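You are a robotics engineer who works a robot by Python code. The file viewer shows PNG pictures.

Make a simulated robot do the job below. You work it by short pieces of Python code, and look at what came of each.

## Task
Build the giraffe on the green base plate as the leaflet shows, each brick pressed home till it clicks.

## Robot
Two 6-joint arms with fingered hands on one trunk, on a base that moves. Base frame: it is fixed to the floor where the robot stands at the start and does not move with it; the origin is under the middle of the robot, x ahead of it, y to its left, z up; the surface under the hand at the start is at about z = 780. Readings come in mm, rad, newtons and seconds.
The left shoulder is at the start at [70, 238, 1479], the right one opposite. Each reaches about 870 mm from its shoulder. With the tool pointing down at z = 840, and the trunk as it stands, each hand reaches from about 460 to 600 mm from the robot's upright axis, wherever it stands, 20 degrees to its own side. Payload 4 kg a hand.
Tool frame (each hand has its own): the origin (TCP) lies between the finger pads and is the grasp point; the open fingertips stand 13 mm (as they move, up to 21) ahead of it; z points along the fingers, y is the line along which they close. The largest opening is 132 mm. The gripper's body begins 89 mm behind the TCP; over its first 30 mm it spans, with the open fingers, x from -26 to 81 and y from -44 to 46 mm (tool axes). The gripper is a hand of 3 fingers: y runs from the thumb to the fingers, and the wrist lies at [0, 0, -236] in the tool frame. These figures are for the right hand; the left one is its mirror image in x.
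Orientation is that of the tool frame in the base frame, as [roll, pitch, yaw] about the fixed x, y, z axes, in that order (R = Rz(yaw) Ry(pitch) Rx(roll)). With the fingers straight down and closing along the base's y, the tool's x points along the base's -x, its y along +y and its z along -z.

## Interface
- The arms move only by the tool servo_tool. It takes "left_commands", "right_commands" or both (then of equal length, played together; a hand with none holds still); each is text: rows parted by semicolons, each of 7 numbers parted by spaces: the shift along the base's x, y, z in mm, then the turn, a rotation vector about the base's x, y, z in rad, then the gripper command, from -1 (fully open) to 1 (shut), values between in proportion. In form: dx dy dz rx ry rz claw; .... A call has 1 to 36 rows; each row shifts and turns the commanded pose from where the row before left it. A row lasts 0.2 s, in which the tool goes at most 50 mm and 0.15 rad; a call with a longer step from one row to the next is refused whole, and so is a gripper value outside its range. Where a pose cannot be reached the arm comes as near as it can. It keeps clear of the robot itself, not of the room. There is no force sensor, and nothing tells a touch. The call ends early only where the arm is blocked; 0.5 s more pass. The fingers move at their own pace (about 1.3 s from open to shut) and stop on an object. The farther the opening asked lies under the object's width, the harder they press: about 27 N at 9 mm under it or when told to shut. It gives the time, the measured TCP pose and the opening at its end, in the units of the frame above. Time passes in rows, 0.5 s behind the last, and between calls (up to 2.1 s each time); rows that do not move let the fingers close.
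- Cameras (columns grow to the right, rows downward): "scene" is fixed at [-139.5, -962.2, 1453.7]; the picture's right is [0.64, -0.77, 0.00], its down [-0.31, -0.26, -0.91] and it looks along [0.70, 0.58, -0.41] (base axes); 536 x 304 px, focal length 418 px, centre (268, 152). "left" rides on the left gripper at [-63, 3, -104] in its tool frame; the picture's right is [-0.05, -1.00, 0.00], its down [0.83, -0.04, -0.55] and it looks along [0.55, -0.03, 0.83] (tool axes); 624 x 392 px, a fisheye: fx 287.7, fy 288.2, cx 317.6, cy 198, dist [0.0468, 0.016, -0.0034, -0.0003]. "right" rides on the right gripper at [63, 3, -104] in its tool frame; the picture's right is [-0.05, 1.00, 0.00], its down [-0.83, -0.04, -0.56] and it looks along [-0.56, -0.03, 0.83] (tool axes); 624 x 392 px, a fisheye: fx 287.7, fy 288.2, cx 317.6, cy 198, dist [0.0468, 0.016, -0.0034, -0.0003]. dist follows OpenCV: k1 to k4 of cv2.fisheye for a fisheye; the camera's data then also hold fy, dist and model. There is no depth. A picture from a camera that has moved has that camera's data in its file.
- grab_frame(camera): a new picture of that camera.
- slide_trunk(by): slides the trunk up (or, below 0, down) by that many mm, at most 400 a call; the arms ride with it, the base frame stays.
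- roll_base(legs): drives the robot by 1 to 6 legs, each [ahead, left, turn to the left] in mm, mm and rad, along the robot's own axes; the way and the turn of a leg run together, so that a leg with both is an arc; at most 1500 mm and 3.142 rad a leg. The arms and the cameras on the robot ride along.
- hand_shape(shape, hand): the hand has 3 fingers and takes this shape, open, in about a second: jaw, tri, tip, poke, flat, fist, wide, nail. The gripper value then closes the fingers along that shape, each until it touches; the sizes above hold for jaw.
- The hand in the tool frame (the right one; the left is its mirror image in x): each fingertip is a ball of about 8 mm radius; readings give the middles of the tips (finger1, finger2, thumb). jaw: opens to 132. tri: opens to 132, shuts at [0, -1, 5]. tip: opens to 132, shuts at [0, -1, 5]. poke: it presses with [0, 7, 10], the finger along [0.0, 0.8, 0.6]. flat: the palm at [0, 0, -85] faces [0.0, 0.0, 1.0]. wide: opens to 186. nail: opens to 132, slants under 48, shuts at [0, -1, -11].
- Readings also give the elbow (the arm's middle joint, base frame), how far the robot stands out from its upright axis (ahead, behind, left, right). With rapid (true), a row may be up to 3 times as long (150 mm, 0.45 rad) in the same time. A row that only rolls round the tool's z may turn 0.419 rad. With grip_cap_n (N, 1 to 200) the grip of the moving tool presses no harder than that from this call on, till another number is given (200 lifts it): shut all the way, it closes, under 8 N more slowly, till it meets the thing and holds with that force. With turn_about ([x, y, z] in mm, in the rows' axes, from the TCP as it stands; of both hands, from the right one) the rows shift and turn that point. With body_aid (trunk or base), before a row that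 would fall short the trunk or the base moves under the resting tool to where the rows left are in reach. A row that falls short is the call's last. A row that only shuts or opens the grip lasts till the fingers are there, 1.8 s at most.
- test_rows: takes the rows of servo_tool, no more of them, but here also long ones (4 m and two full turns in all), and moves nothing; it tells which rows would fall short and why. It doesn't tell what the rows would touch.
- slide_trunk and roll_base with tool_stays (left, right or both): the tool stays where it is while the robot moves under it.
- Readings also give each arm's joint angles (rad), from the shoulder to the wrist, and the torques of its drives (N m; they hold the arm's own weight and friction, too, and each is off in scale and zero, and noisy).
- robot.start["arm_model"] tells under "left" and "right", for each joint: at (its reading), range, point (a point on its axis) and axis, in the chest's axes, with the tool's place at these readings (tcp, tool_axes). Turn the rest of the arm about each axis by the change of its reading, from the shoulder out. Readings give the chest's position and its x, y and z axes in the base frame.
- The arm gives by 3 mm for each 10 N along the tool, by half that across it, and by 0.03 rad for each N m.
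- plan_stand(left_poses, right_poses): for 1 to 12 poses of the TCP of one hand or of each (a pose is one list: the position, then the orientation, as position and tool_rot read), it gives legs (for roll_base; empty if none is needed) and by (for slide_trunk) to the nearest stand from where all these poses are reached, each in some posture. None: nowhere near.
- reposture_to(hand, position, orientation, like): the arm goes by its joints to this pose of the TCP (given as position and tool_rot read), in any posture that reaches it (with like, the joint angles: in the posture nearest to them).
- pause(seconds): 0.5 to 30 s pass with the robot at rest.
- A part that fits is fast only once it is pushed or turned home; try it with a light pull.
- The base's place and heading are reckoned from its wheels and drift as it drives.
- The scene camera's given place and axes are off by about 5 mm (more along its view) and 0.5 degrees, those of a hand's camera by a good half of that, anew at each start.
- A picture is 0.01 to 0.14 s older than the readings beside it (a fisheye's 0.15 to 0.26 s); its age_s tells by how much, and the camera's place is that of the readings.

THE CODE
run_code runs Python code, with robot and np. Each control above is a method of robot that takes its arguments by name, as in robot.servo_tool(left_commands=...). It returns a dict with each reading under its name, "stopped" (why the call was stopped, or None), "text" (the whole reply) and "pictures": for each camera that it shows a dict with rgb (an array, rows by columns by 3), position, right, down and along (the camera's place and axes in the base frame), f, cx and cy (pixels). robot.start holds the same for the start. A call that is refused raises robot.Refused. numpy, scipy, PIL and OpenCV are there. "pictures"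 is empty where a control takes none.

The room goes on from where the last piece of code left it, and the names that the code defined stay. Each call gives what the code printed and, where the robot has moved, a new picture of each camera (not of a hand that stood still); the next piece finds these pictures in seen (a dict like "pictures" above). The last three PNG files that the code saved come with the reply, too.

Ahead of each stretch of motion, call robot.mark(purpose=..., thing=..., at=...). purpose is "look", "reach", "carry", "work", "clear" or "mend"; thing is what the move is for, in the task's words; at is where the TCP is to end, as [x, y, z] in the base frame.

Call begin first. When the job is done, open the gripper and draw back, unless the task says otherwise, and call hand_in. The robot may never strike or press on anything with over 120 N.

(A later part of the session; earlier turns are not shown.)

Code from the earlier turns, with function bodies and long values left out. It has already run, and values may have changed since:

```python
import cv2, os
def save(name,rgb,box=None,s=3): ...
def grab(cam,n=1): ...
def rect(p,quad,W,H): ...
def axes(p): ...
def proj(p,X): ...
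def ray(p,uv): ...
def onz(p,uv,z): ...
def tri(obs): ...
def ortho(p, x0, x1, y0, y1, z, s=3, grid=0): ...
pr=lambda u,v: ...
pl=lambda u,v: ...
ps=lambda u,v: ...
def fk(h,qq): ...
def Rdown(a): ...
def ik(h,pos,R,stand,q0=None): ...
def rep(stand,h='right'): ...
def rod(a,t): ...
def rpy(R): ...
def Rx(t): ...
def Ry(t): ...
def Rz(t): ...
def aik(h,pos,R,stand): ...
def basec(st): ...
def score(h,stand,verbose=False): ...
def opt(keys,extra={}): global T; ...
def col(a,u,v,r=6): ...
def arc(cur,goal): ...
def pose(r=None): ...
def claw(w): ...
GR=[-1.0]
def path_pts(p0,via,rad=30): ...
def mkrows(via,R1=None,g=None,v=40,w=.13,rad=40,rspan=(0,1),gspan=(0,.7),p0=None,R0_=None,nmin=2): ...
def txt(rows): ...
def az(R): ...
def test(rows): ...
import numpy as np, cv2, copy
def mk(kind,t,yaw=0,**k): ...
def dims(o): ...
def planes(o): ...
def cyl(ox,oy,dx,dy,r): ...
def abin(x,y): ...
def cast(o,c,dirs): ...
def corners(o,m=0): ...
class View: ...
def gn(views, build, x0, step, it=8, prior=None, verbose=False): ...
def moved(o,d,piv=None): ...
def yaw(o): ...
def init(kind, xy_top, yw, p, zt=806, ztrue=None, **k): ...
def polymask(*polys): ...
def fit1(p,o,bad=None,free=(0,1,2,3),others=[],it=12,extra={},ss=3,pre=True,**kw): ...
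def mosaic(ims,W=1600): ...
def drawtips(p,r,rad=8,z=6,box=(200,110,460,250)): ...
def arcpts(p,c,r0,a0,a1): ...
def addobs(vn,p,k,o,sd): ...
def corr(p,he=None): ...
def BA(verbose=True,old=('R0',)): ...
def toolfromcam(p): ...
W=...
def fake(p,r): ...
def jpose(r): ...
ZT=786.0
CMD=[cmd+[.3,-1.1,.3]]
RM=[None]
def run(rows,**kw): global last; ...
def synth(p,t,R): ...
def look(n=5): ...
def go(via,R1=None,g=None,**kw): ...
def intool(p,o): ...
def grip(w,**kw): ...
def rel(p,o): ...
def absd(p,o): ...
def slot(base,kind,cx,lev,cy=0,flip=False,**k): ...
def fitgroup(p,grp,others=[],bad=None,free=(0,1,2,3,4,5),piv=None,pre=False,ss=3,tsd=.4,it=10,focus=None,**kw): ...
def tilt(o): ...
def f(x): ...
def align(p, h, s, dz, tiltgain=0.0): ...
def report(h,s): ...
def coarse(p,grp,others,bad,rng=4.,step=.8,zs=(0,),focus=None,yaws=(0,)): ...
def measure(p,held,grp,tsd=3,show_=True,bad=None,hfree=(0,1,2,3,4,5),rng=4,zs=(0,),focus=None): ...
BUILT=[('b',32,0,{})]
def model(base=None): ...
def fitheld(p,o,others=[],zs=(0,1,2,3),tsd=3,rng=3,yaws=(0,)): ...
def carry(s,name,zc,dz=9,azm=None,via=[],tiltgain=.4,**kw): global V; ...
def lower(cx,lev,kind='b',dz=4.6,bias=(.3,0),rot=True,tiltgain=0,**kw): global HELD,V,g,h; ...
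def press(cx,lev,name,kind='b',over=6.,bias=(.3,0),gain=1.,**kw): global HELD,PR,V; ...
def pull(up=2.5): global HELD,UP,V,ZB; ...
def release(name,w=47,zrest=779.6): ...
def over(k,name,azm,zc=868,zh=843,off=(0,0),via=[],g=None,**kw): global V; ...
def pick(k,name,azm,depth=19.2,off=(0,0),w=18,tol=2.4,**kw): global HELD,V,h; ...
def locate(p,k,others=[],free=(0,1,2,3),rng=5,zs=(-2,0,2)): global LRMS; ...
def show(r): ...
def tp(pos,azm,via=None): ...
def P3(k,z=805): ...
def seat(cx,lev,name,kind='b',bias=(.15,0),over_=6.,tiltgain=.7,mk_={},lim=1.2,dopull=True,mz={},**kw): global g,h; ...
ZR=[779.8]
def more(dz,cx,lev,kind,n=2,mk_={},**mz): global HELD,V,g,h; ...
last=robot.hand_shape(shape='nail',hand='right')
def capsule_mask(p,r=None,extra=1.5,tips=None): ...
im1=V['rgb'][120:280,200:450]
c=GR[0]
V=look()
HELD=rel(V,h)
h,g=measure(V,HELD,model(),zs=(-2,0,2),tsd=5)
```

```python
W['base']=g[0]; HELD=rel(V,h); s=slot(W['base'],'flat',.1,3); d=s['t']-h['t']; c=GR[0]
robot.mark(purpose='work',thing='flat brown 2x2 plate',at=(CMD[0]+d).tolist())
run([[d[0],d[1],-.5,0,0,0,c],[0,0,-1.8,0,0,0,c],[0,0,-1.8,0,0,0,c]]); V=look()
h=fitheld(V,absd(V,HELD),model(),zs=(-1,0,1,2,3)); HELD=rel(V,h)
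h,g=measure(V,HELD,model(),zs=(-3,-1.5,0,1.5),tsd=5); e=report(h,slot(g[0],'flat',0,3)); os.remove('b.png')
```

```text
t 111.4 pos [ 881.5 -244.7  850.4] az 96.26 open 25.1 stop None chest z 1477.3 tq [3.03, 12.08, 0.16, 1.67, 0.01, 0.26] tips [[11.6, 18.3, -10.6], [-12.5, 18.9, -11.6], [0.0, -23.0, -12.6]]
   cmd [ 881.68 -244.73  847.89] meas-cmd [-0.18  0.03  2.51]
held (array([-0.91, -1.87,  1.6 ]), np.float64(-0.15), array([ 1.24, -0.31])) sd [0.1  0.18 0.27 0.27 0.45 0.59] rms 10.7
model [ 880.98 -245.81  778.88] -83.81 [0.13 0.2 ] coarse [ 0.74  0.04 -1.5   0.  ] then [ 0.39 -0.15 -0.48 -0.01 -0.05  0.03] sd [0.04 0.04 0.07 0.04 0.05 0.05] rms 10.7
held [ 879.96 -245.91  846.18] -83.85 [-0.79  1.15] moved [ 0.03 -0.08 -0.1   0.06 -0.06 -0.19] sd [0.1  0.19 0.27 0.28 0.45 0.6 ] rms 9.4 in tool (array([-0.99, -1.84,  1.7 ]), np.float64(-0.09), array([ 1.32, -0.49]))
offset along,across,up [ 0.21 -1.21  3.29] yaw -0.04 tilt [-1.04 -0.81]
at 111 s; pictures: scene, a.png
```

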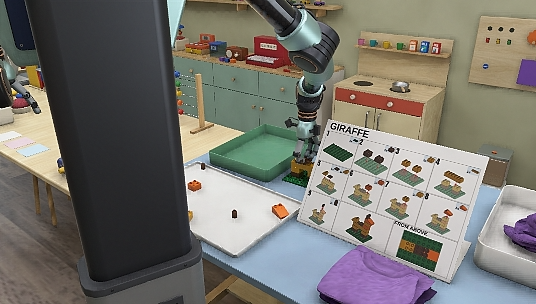

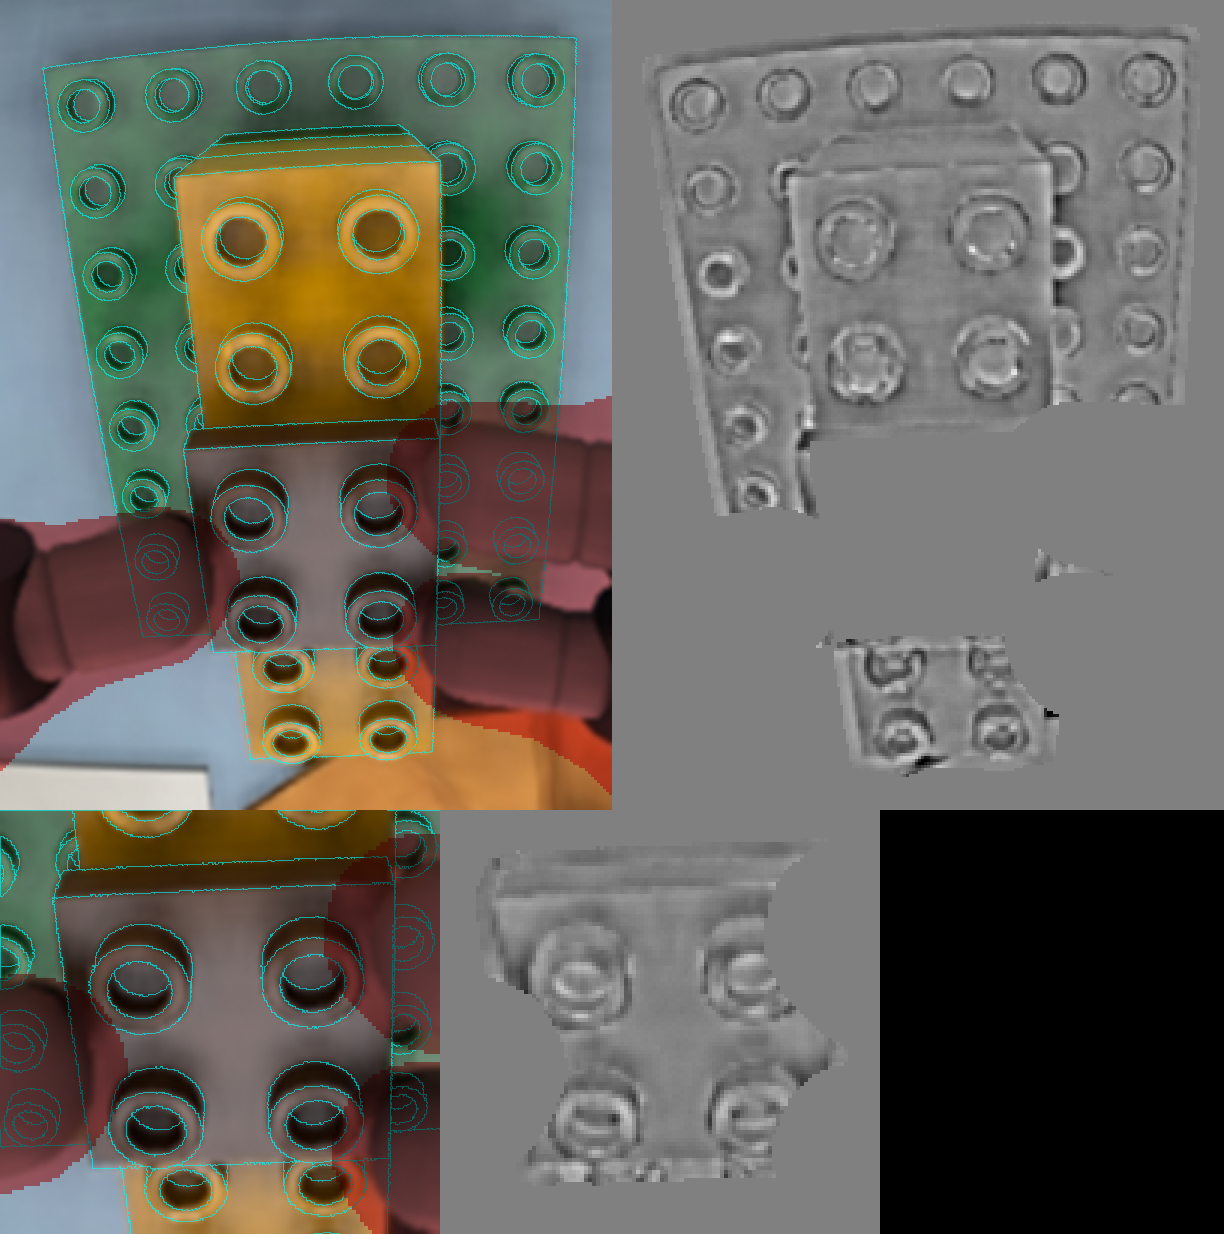

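```python
HELD=rel(V,h); s=slot(g[0],'flat',.1,3); d=(s['t']-h['t'])*.85; b=g[0]
run([[d[0],d[1],0,0,0,0,c],[0,0,-1.5,0,0,0,c],[0,0,-2,0,0,0,c],[0,0,-2.5,0,0,0,c],[0,0,-2.5,0,0,0,c]],grip_cap_n=18); V=look()
h=fitheld(V,absd(V,HELD),[],zs=(-1,0,1,2,3,4,5)); HELD=rel(V,h)
h,g=measure(V,HELD,model(b),zs=(-8,-6,-4,-2),tsd=5); e=report(h,slot(g[0],'flat',0,3)); os.remove('b.png')
```

```text
t 112.6 pos [ 883.  -243.5  849.1] az 96.60 open 24.7 stop None chest z 1479.4 tq [1.52, 6.16, 0.14, 0.58, 0.0, 0.9] tips [[11.6, 18.3, -10.6], [-12.5, 18.9, -11.6], [0.0, -23.0, -12.6]]
   cmd [ 882.68 -244.54  839.39] meas-cmd [0.32 1.04 9.71]
held (array([-1.06, -1.98,  1.51]), np.float64(0.02), array([ 1.52, -0.1 ])) sd [0.1  0.18 0.28 0.26 0.45 0.57] rms 13.1
model [ 882.07 -245.63  770.54] -83.59 [-0.03  0.17] coarse [ 0.71  0.42 -8.    0.  ] then [ 0.37 -0.24 -0.34  0.22  0.03 -0.16] sd [0.04 0.04 0.07 0.03 0.05 0.04] rms 11.0
held [ 880.85 -245.68  837.99] -83.56 [-0.71  1.04] moved [ 0.    0.14  0.13 -0.08  0.3   0.01] sd [0.1  0.17 0.24 0.29 0.43 0.6 ] rms 10.0 in tool (array([-0.93, -1.96,  1.38]), np.float64(-0.06), array([ 1.23, -0.12]))
offset along,across,up [ 0.12 -1.21  3.45] yaw 0.03 tilt [-0.94 -0.58]
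at 113 s; pictures: scene, a.png
```

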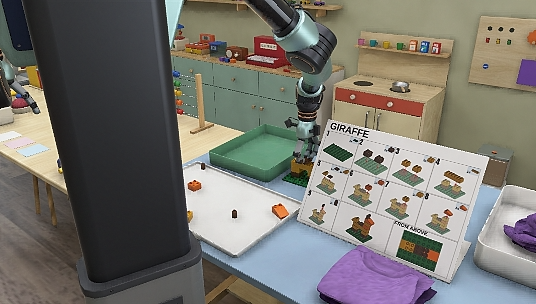

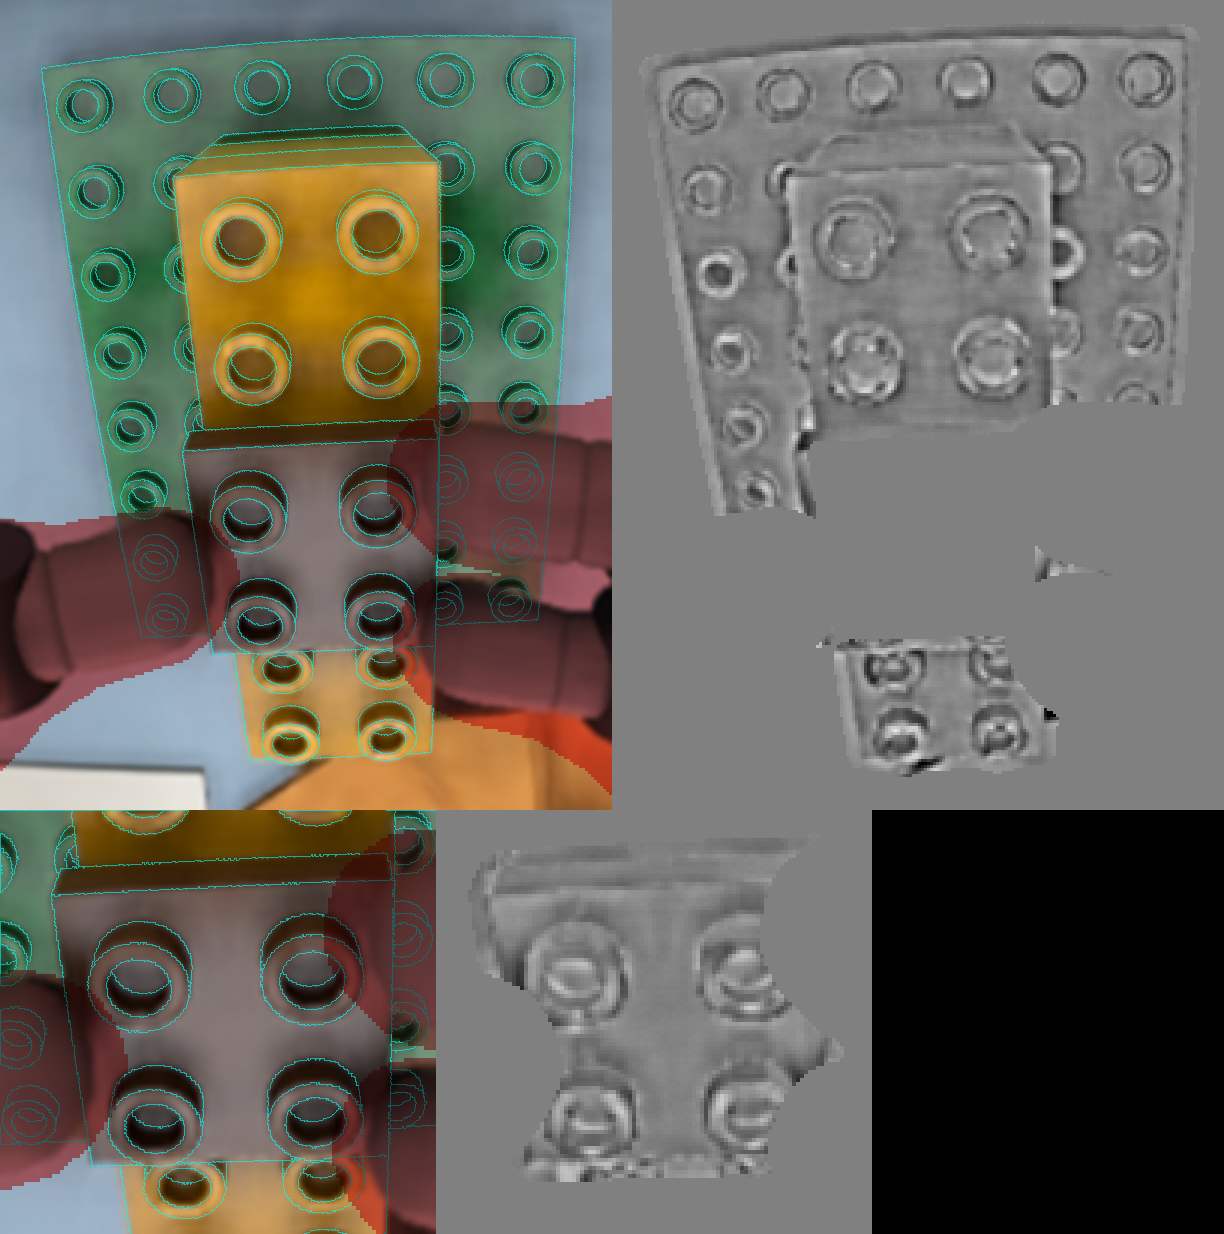

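```python
HELD=rel(V,h); b=g[0]
robot.mark(purpose='mend',thing='flat brown 2x2 plate',at=(CMD[0]+[.3,0,12]).tolist())
run([[0,0,4,0,0,0,c],[0,0,4.5,0,0,0,c],[0,0,3,0,0,0,c],[.25,0,0,0,0,0,c],[0,0,0,0,0,0,c]],grip_cap_n=8); V=look()
h=fitheld(V,absd(V,HELD),[],zs=(-2,-1,0,1)); HELD=rel(V,h)
h,g=measure(V,HELD,model(dict(b,t=np.r_[b['t'][:2],780.3])),zs=(-2,0,2),tsd=5); e=report(h,slot(g[0],'flat',0,3)); os.remove('b.png')
```

```text
t 113.7 pos [ 880.8 -244.5  851. ] az 96.31 open 23.1 stop None chest z 1479.0 tq [2.57, 13.91, 0.15, 2.44, 0.01, 0.09] tips [[11.6, 18.3, -10.6], [-12.5, 18.9, -11.6], [0.0, -23.0, -12.6]]
   cmd [ 882.93 -244.54  850.89] meas-cmd [-2.13  0.04  0.11]
held (array([-0.99, -2.05,  1.96]), np.float64(-0.02), array([ 1.42, -0.42])) sd [0.11 0.19 0.27 0.28 0.52 0.6 ] rms 12.4
model [ 881.39 -245.83  780.66] -83.71 [0.   0.19] coarse [-0.37 -0.02  0.    0.  ] then [-0.3  -0.18  0.36 -0.12 -0.01  0.03] sd [0.04 0.05 0.08 0.04 0.05 0.04] rms 10.7
held [ 881.04 -245.78  848.85] -83.68 [-0.9   1.18] moved [ 0.03 -0.04 -0.07  0.04 -0.01 -0.14] sd [0.1  0.18 0.26 0.29 0.5  0.59] rms 10.1 in tool (array([-1.04, -2.02,  2.03]), np.float64(0.02), array([ 1.44, -0.57]))
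offset along,across,up [ 0.14 -0.38  4.19] yaw 0.03 tilt [-1.08 -0.79]
at 114 s; pictures: scene, a.png
```

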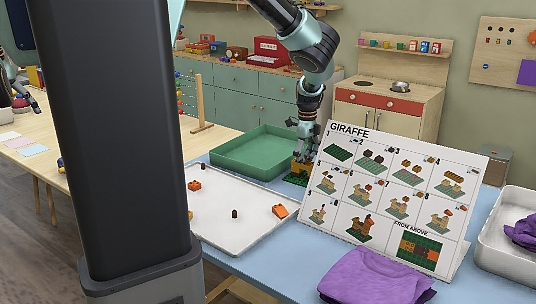

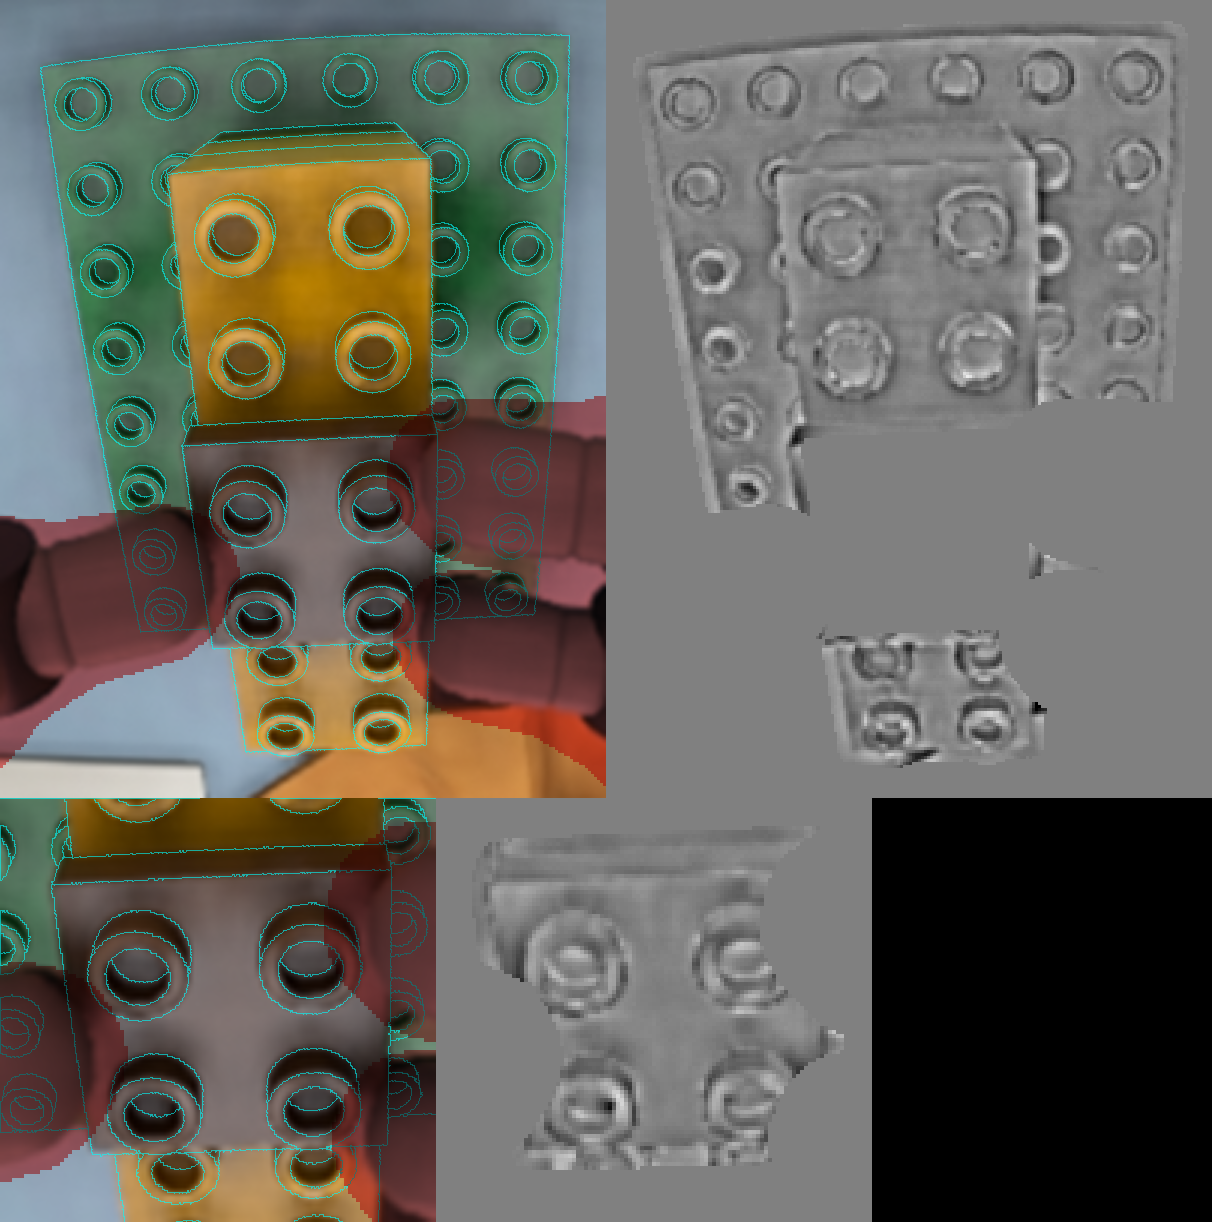

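```python
HELD=rel(V,h); b=g[0]
robot.mark(purpose='work',thing='flat brown 2x2 plate',at=(CMD[0]+[.3,0,-4.2]).tolist())
run([[.3,0,-.8,0,0,0,c],[0,0,-1,0,0,0,c],[0,0,-1,0,0,0,c]]); V=look()
h=fitheld(V,absd(V,HELD),[],zs=(-1,0,1)); HELD=rel(V,h)
h,g=measure(V,HELD,model(b),zs=(-2,0,2),tsd=5); e=report(h,slot(g[0],'flat',0,3))
if np.abs(e[:2]).max()<.7:
    HELD=rel(V,h); b=g[0]
    run([[0,0,-2,0,0,0,c]]*4,grip_cap_n=18); V=look()
    h=fitheld(V,absd(V,HELD),[],zs=(-1,0,1,2,3)); HELD=rel(V,h)
    h,g=measure(V,HELD,model(b),zs=(-8,-6,-4,-2),tsd=5); e=report(h,slot(g[0],'flat',0,3))
os.remove('b.png')
```

```text
t 114.5 pos [ 884.5 -243.8  850. ] az 96.31 open 23.1 stop None chest z 1479.1 tq [3.39, 12.01, 0.17, 2.12, 0.03, 0.0] tips [[11.6, 18.3, -10.6], [-12.5, 18.9, -11.6], [0.0, -23.0, -12.6]]
   cmd [ 883.23 -244.54  848.09] meas-cmd [1.27 0.74 1.91]
held (array([-0.94, -1.97,  1.91]), np.float64(0.05), array([ 1.3 , -0.58])) sd [0.1  0.19 0.26 0.27 0.48 0.6 ] rms 13.6
model [ 881.37 -245.7   778.8 ] -83.70 [0.01 0.24] coarse [ 0.  0. -2.  0.] then [-0.02  0.13  0.14  0.01 -0.05  0.01] sd [0.04 0.04 0.07 0.04 0.05 0.04] rms 11.0
held [ 881.42 -245.6   846.22] -83.59 [-1.08  0.86] moved [ 0.03  0.08  0.06  0.07  0.22 -0.17] sd [0.1  0.17 0.26 0.27 0.43 0.6 ] rms 10.3 in tool (array([-0.86, -1.93,  1.86]), np.float64(0.12), array([ 1.1 , -0.77]))
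offset along,across,up [0.19 0.01 3.42] yaw 0.11 tilt [-0.74 -1.02]
t 115.6 pos [ 881.6 -243.3  845.1] az 96.37 open 23.6 stop None chest z 1479.6 tq [2.65, 9.7, 0.14, 1.14, -0.13, 0.72] tips [[11.6, 18.3, -10.6], [-12.5, 18.9, -11.6], [0.0, -23.0, -12.6]]
   cmd [ 883.23 -244.54  840.09] meas-cmd [-1.63  1.24  5.01]
held (array([-0.99, -1.92,  1.82]), np.float64(0.11), array([ 1.33, -0.54])) sd [0.11 0.19 0.28 0.29 0.48 0.62] rms 15.1
model [ 881.12 -245.24  774.27] -83.78 [0.17 0.23] coarse [-0.04  0.74 -4.    0.  ] then [-0.21 -0.29 -0.53 -0.08  0.01  0.16] sd [0.04 0.04 0.06 0.03 0.04 0.04] rms 10.8
held [ 881.38 -245.68  838.27] -83.65 [-0.62  1.03] moved [-0.05  0.05  0.01 -0.13  0.13  0.3 ] sd [0.1  0.1  0.16 0.26 0.34 0.55] rms 9.9 in tool (array([-0.93, -1.97,  1.81]), np.float64(-0.02), array([ 1.18, -0.26]))
offset along,across,up [ 0.7 -0.  -0. ] yaw 0.13 tilt [-0.88 -0.7 ]
at 116 s; pictures: scene, right, a.png
```

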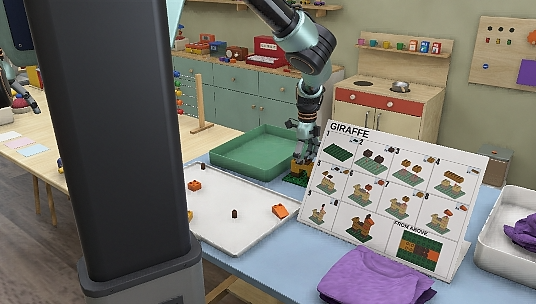

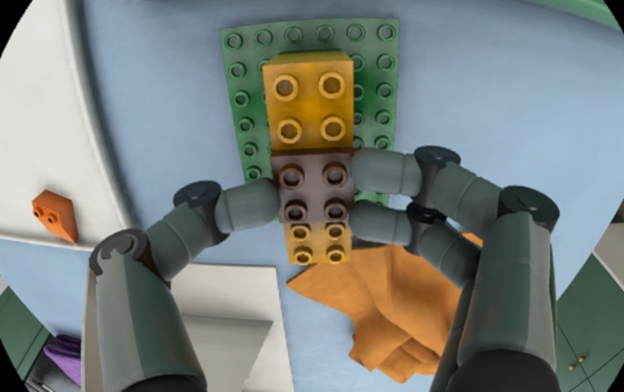

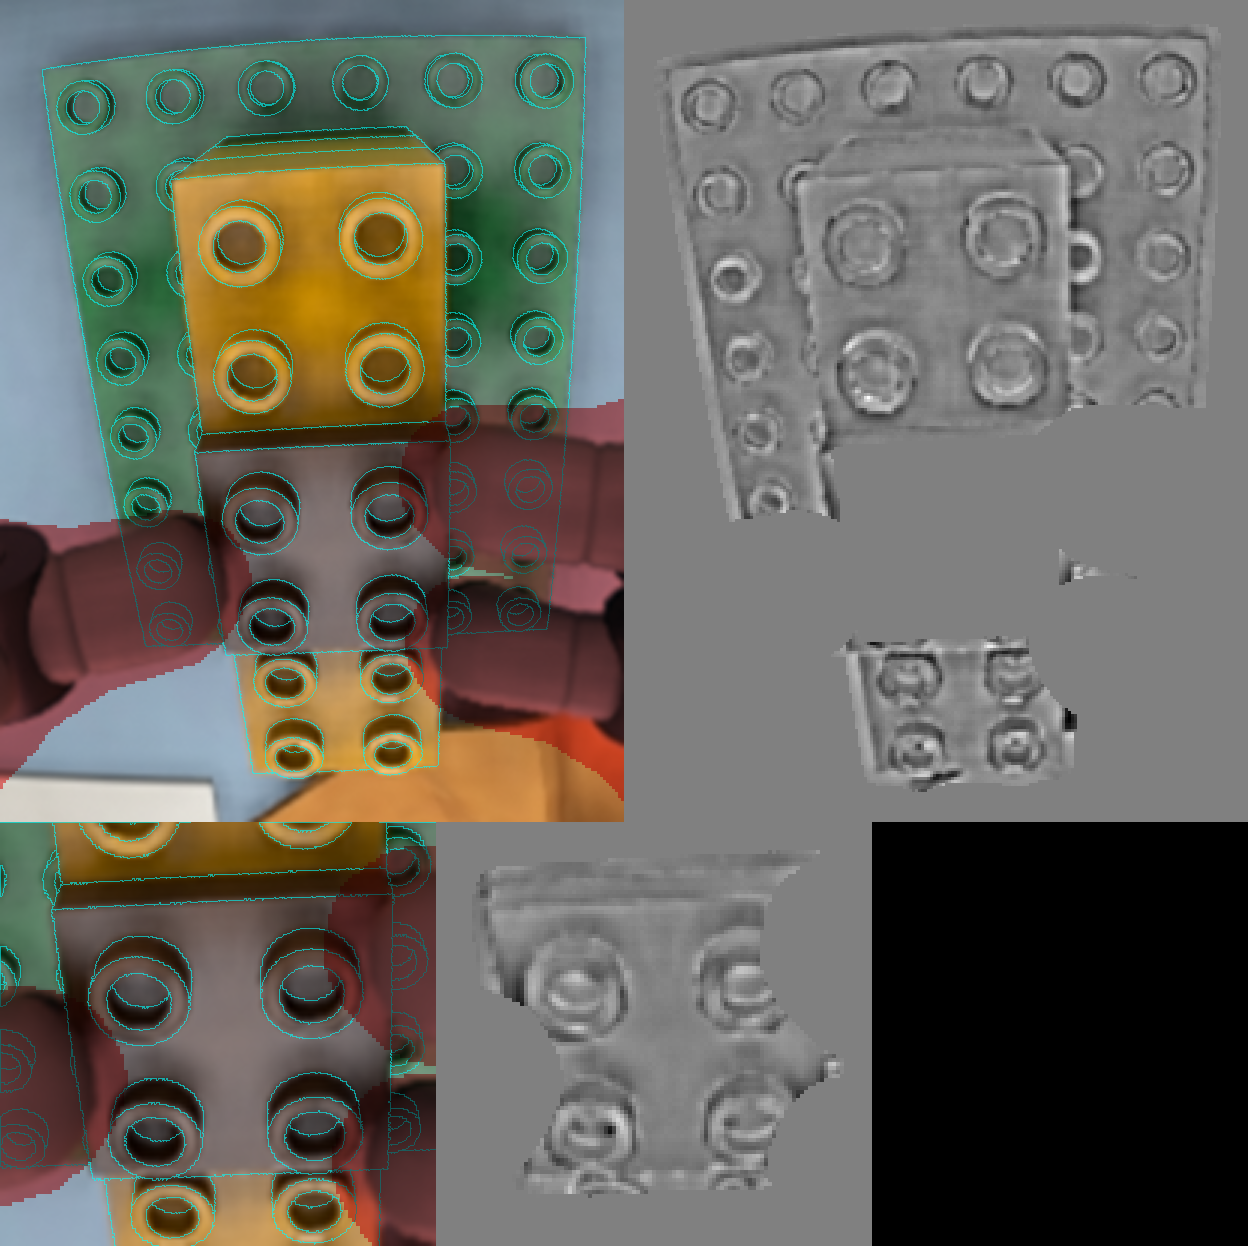

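```python
ZR[0]=780.4; W['base']=dict(g[0],t=np.r_[g[0]['t'][:2],ZR[0]]); pull(2.2)
h,g=measure(V,HELD,model(),zs=(0,1.5,3),rng=3,show_=False); report(h,slot(g[0],'flat',0,3)); print('lifted',g[0]['t'][2]-ZR[0])
```

```text
give 6.1327040287606
t 116.6 pos [ 881.6 -244.8  848.4] az 96.31 open 21.9 stop None chest z 1478.1 tq [3.19, 14.05, 0.11, 2.42, 0.01, 0.01] tips [[12.1, 19.3, -10.5], [-11.8, 18.6, -10.9], [-0.5, -23.4, -10.4]]
   cmd [ 883.23 -244.54  849.02] meas-cmd [-1.63 -0.26 -0.62]
model [ 881.58 -244.83  783.1 ] -83.90 [-0.28 -0.12] coarse [-0.02  0.37  3.    0.  ] then [ 0.48  0.04 -0.3  -0.12  0.35 -0.45] sd [0.04 0.04 0.06 0.03 0.04 0.04] rms 10.9
held [ 881.32 -245.36  846.71] -83.93 [-0.3   0.48] moved [-0.06  0.31 -0.49 -0.18  0.56  0.27] sd [0.09 0.09 0.15 0.25 0.35 0.55] rms 10.0 in tool (array([-0.62, -2.  ,  2.3 ]), np.float64(-0.2), array([ 0.6 , -0.05]))
offset along,across,up [ 0.4   0.01 -0.38] yaw -0.02 tilt [-0.6   0.04]
lifted 2.6955484424556744
at 117 s; pictures: scene, right
```

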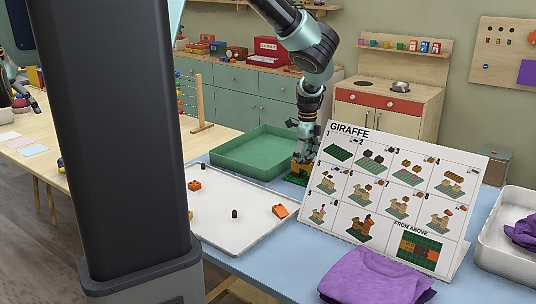

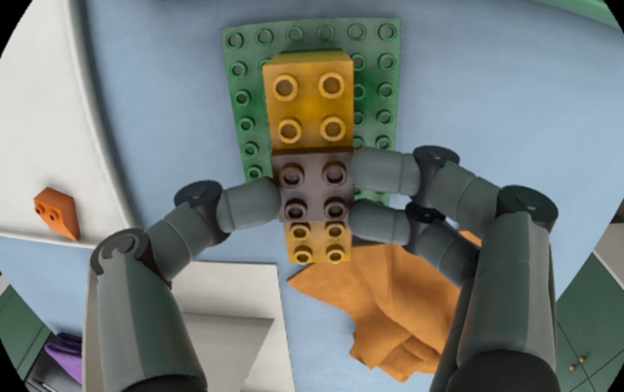

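```python
release('flat brown 2x2 plate',w=44,zrest=ZR[0]); BUILT.append(('flat',0,3,{}))
def roll(legs,**kw):
    global last
    a=last['robot x, y, heading']; last=robot.roll_base(legs=legs,**kw); b=last['robot x, y, heading']; show(last); print(a,'->',b)
    Rd=Rz(b[2]-a[2]); CMD[0]=Rd@(CMD[0]-[a[0],a[1],0])+[b[0],b[1],0]; RM[0]=pose()[1]; print('meas-cmd',pose()[0]-CMD[0])
W['tail']['t']=np.array([454.5,1.5,ZT]); W['tail']['R']=Rz(np.radians(150))
a=last['robot x, y, heading']; cc=np.array([a[0],a[1],0]); TH=.2
pre=Rz(-TH)@(np.array([462,-4,875])-cc)+cc; p=CMD[0]
rows=go([[p[0],p[1],892],pre+[40,-20,15],pre],Rdown(150-np.degrees(TH)),rspan=(.15,.95)); test(rows)
robot.mark(purpose='reach',thing='yellow slope (tail)',at=[462,-4,875])
run(rows,grip_cap_n=200)
last=robot.hand_shape(shape='jaw',hand='right'); GR[0]=-1.
roll([[0,0,TH]])
V=look(); locate(V,'tail',rng=8)
```

```text
t 118.0 pos [ 882.4 -244.4  847.6] az 96.31 open 46.9 stop None chest z 1478.2 tq [2.94, 13.17, 0.09, 2.31, 0.02, 0.01] tips [[13.1, 30.3, -11.1], [-11.8, 30.3, -10.9], [0.5, -31.7, -10.8]]
   cmd [ 883.23 -244.54  846.02] meas-cmd [-0.83  0.14  1.58]
every row is in reach
right fingertips at the last pose, as now bent (base frame): [[524.0, -29.0, 886.0], [542.0, -45.0, 886.0], [492.0, -83.0, 886.0]]
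t 122.1 pos [514.  -58.9 875.6] az 138.54 open 43.4 stop None chest z 1479.0 tq [3.55, -0.71, 0.17, 6.17, 0.11, 0.07] tips [[13.1, 30.3, -11.1], [-11.8, 30.3, -10.9], [0.1, -31.3, -12.4]]
   cmd [513.92 -59.36 875.  ] meas-cmd [0.08 0.46 0.6 ]
t 124.4 pos [462.3  -1.1 875. ] az 150.06 open 131.8 stop None chest z 1479.9 tq [2.91, -0.83, 0.13, 6.3, 0.11, 0.04] tips [[12.3, 74.8, 3.7], [-12.4, 74.1, 4.3], [0.3, -75.1, 3.9]]
[212.1, -290.4, 1.232] -> [203.7, -290.8, 1.433]
meas-cmd [8.99 3.05 0.  ]
tail [445.82  -1.1  785.02] 150.11 moved [-8.68 -2.6  -0.98] sd [0.17 0.16 0.65 0.42] rms 7.1 in tool (array([ 8.  , -1.19, 89.98]), np.float64(0.09), array([0.01, 0.06]))
at 124 s; pictures: scene, right, left, c.png
```

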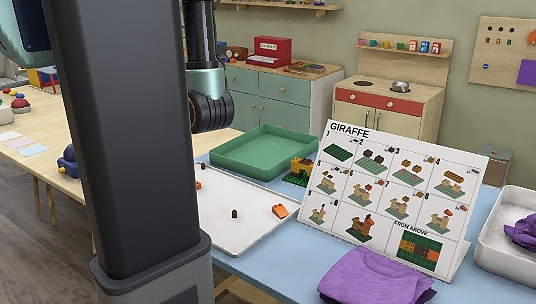

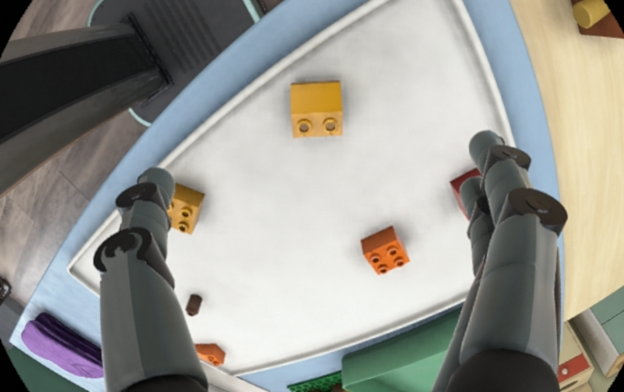

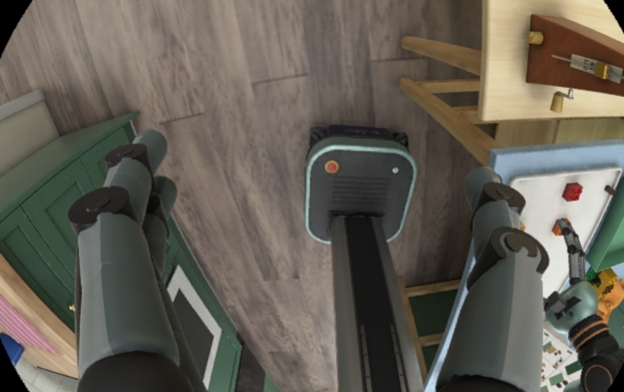

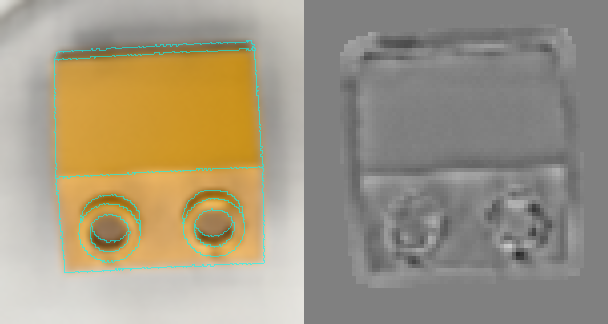

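```python
CMD[0]=(pose()[0]+V['meas'])/2; W['tail']['t']=np.array([454.5,1.5,ZT]); W['y1']['t']=np.array([460,-135,ZT]); V=look(); locate(V,'or'); o=locate(V,'tail')
R1_=Rdown(yaw(o)); tgt=o['t']+[0,0,45]-R1_@[1.5,0,0]
rows=go([tgt],R1_,claw(47),v=10,gspan=(0,.01)); test(rows)
robot.mark(purpose='reach',thing='yellow slope (tail)',at=(tgt-[0,0,30]).tolist())
run(rows); V=look(); locate(V,'tail')
```

```text
or [594.1  -15.83 784.06] -0.40 moved [ 1.   -0.53 -1.94] sd [0.24 0.12 0.25 0.39] rms 10.3 in tool (array([-121.39,   53.2 ,   91.01]), np.float64(29.58), array([0.01, 0.06]))
tail [454.82   1.71 785.08] 150.09 moved [ 0.32  0.21 -0.92] sd [0.17 0.15 0.65 0.41] rms 7.1 in tool (array([ 8.01, -1.21, 89.96]), np.float64(0.07), array([0.01, 0.06]))
every row is in reach
right fingertips at the last pose, as now bent (base frame): [[481.0, 71.0, 826.0], [502.0, 59.0, 826.0], [418.0, -64.0, 827.0]]
t 126.0 pos [454.8   0.5 831. ] az 150.06 open 53.1 stop None chest z 1478.8 tq [2.9, -1.73, 0.24, 6.26, 0.0, 0.06] tips [[12.4, 32.7, 6.2], [-11.9, 31.7, 5.4], [0.0, -37.8, 3.8]]
   cmd [456.12   0.96 830.08] meas-cmd [-1.32 -0.46  0.92]
tail [455.71   1.56 784.94] 150.28 moved [ 0.89 -0.15 -0.14] sd [0.15 0.11 0.38 0.31] rms 7.7 in tool (array([ 0.69,  0.26, 45.14]), np.float64(0.22), array([-0.04,  0.07]))
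at 126 s; pictures: scene, right, c.png
```

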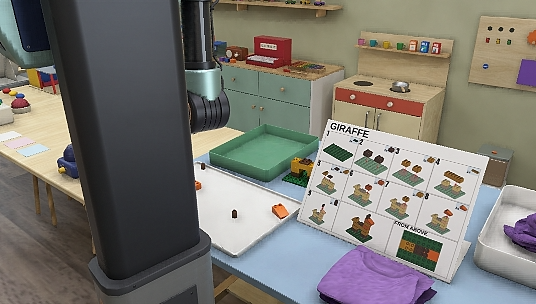

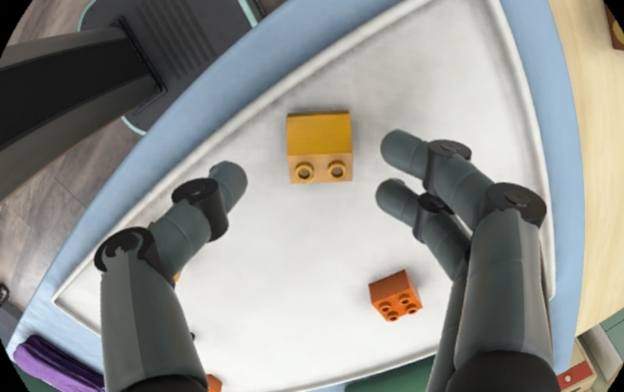

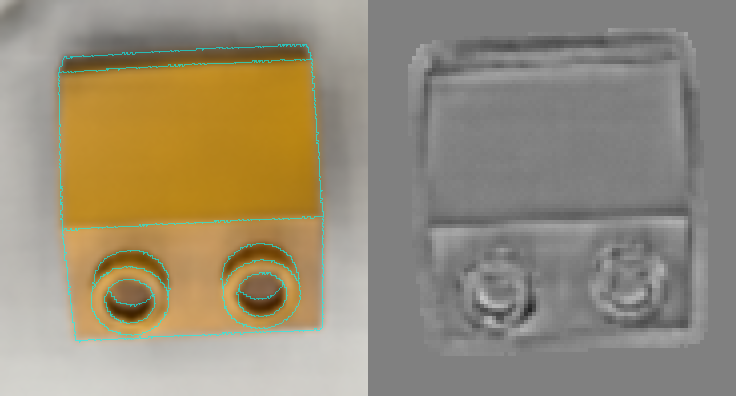

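```python
ok=pick('tail','yellow slope (tail)',150.2,depth=13.8,off=(2.4,0)); save('a.png',V['rgb'],(220,110,430,250),5); os.remove('c.png')
```

```text
t 127.2 pos [457.    0.6 799.7] az 150.06 open 46.6 stop None chest z 1478.9 tq [2.26, -0.89, 0.14, 5.33, -0.06, 0.02] tips [[12.2, 30.7, 4.7], [-12.3, 30.9, 5.3], [-0.1, -32.9, 4.2]]
   cmd [457.79   0.37 798.74] meas-cmd [-0.79  0.23  0.96]
tail [455.96   2.18 781.99] 150.10 moved [ 0.25  0.62 -2.95] sd [0.13 0.1  0.27 0.29] rms 7.9 in tool (array([ 2.49,  0.61, 16.75]), np.float64(0.06), array([0.  , 0.17]))
NOT CLOSED [0.09 0.61 2.95]
at 127 s; pictures: scene, right, a.png
```

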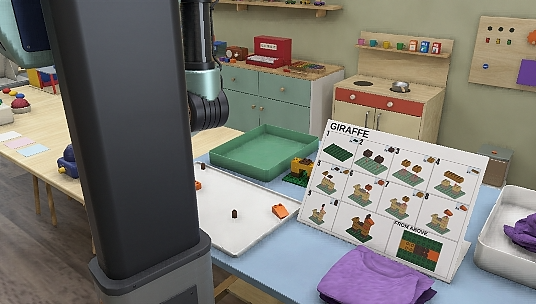

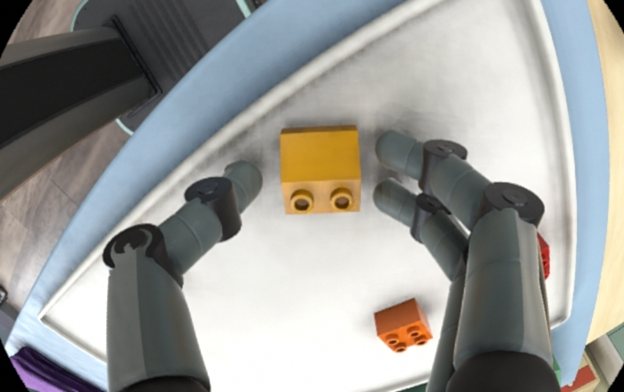

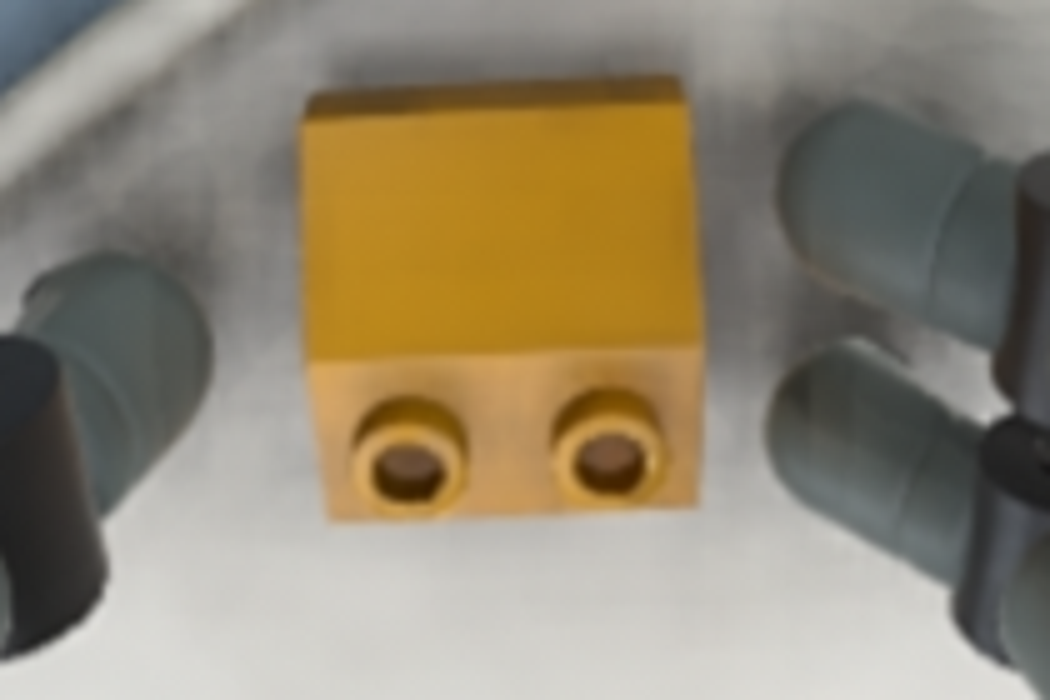

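```python
c=GR[0]; run([[0,0,-1.2,0,0,0,c],[0,0,-1,0,0,0,c],[0,0,0,0,0,0,claw(18)]])
V=look(); h=fitheld(V,W['tail'],zs=(-1,0,1,2,3)); HELD=rel(V,h); save('a.png',V['rgb'],(220,110,430,250),5)
```

```text
t 128.2 pos [456.2  -0.8 800.3] az 150.06 open 26.3 stop None chest z 1478.0 tq [3.36, -0.03, 0.1, 4.04, -0.09, 0.56] tips [[11.7, 19.6, 5.7], [-12.0, 21.1, 4.7], [-0.6, -24.3, 4.2]]
   cmd [457.79   0.37 796.54] meas-cmd [-1.59 -1.17  3.76]
held (array([ 2.02, -1.67, 15.02]), np.float64(1.06), array([0.35, 0.09])) sd [0.16 0.2  0.36 0.44 0.66 0.7 ] rms 9.8
at 128 s; pictures: scene, right, b.png, a.png
```

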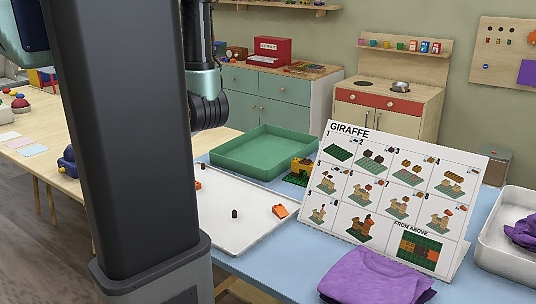

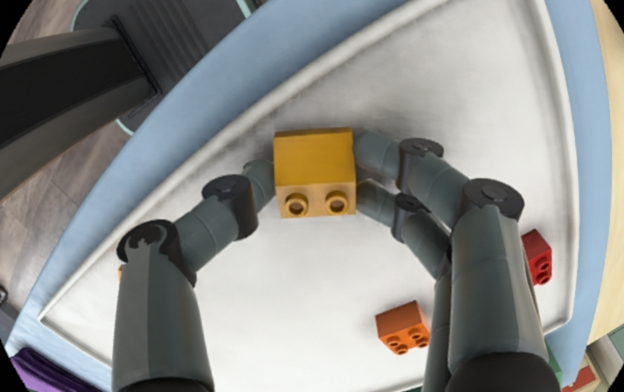

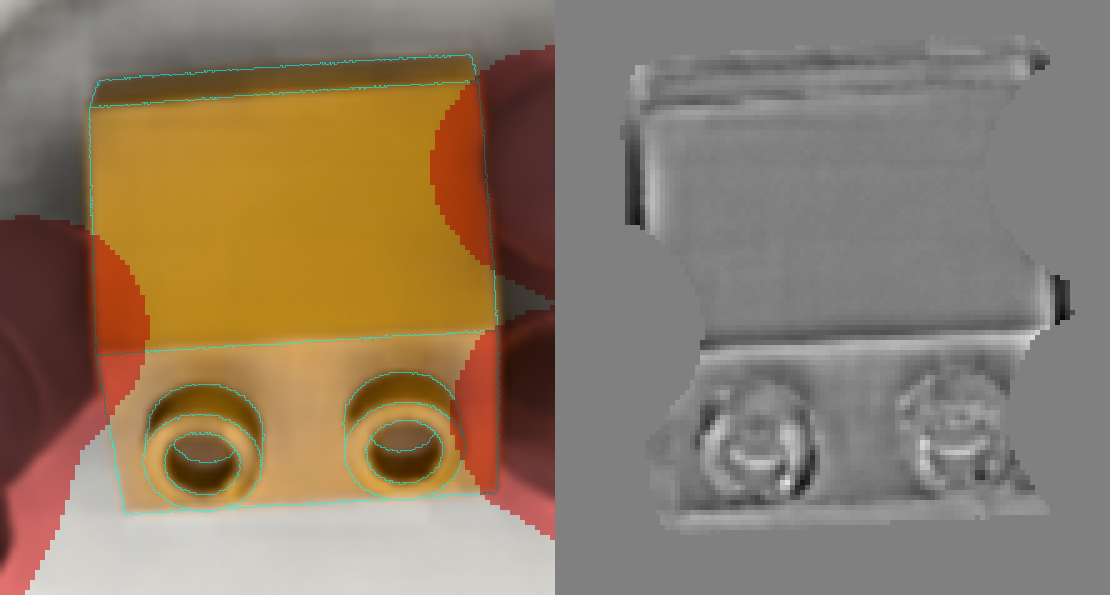

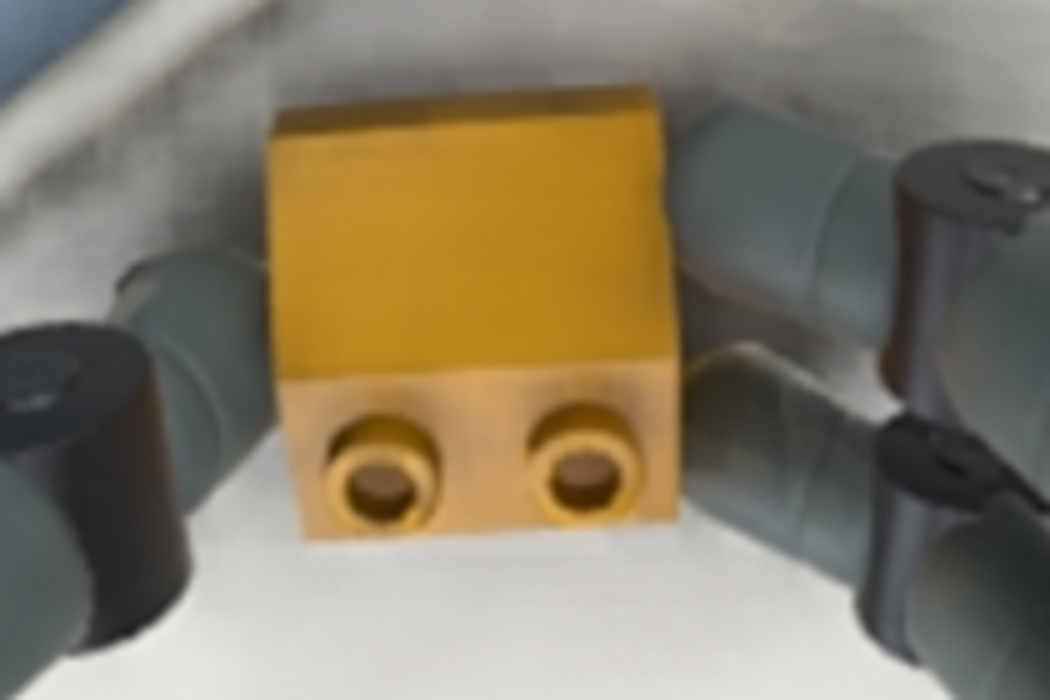

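```python
MT=dict(flip=True,lip=6.4)
W['base']['t'][2]=780.0
if carry(slot(W['base'],'tail',-48,3,**MT),'yellow slope (tail)',898,dz=12):
    h=fitheld(V,absd(V,HELD),[],zs=(-1,0,1)); HELD=rel(V,h)
    h,g=measure(V,HELD,model(),zs=(-2,0,2),rng=7); report(h,slot(g[0],'tail',-48,3,**MT)); os.remove('b.png')
```

```text
t 132.7 pos [ 877.1 -199.8  870.8] az 95.40 open 27.3 stop None chest z 1478.3 tq [0.76, 11.72, 0.17, 0.1, -0.06, 0.02] tips [[11.7, 19.6, 5.7], [-11.9, 20.3, 5.0], [0.0, -22.8, 2.9]]
   cmd [ 878.32 -199.    871.01] meas-cmd [-1.22 -0.8  -0.21]
held (array([ 1.56, -1.23, 14.36]), np.float64(1.05), array([0.98, 1.  ])) sd [0.16 0.17 0.25 0.42 0.52 0.59] rms 11.0
model [ 880.79 -243.1   780.83] -83.84 [0.07 0.09] coarse [-0.52  1.57  2.    0.  ] then [-0.27  0.15 -1.17  0.07 -0.09  0.07] sd [0.06 0.07 0.09 0.05 0.07 0.07] rms 11.5
held [ 877.02 -197.48  856.9 ] 96.41 [0.64 1.34] moved [-0.01  0.08  0.25  0.04 -0.24  0.05] sd [0.16 0.17 0.24 0.42 0.53 0.57] rms 7.4 in tool (array([ 1.64, -1.23, 14.11]), np.float64(1.09), array([1.22, 1.07]))
offset along,across,up [-2.35 -1.05 12.13] yaw 0.24 tilt [ 1.18 -0.7 ]
at 133 s; pictures: scene, right, a.png
```

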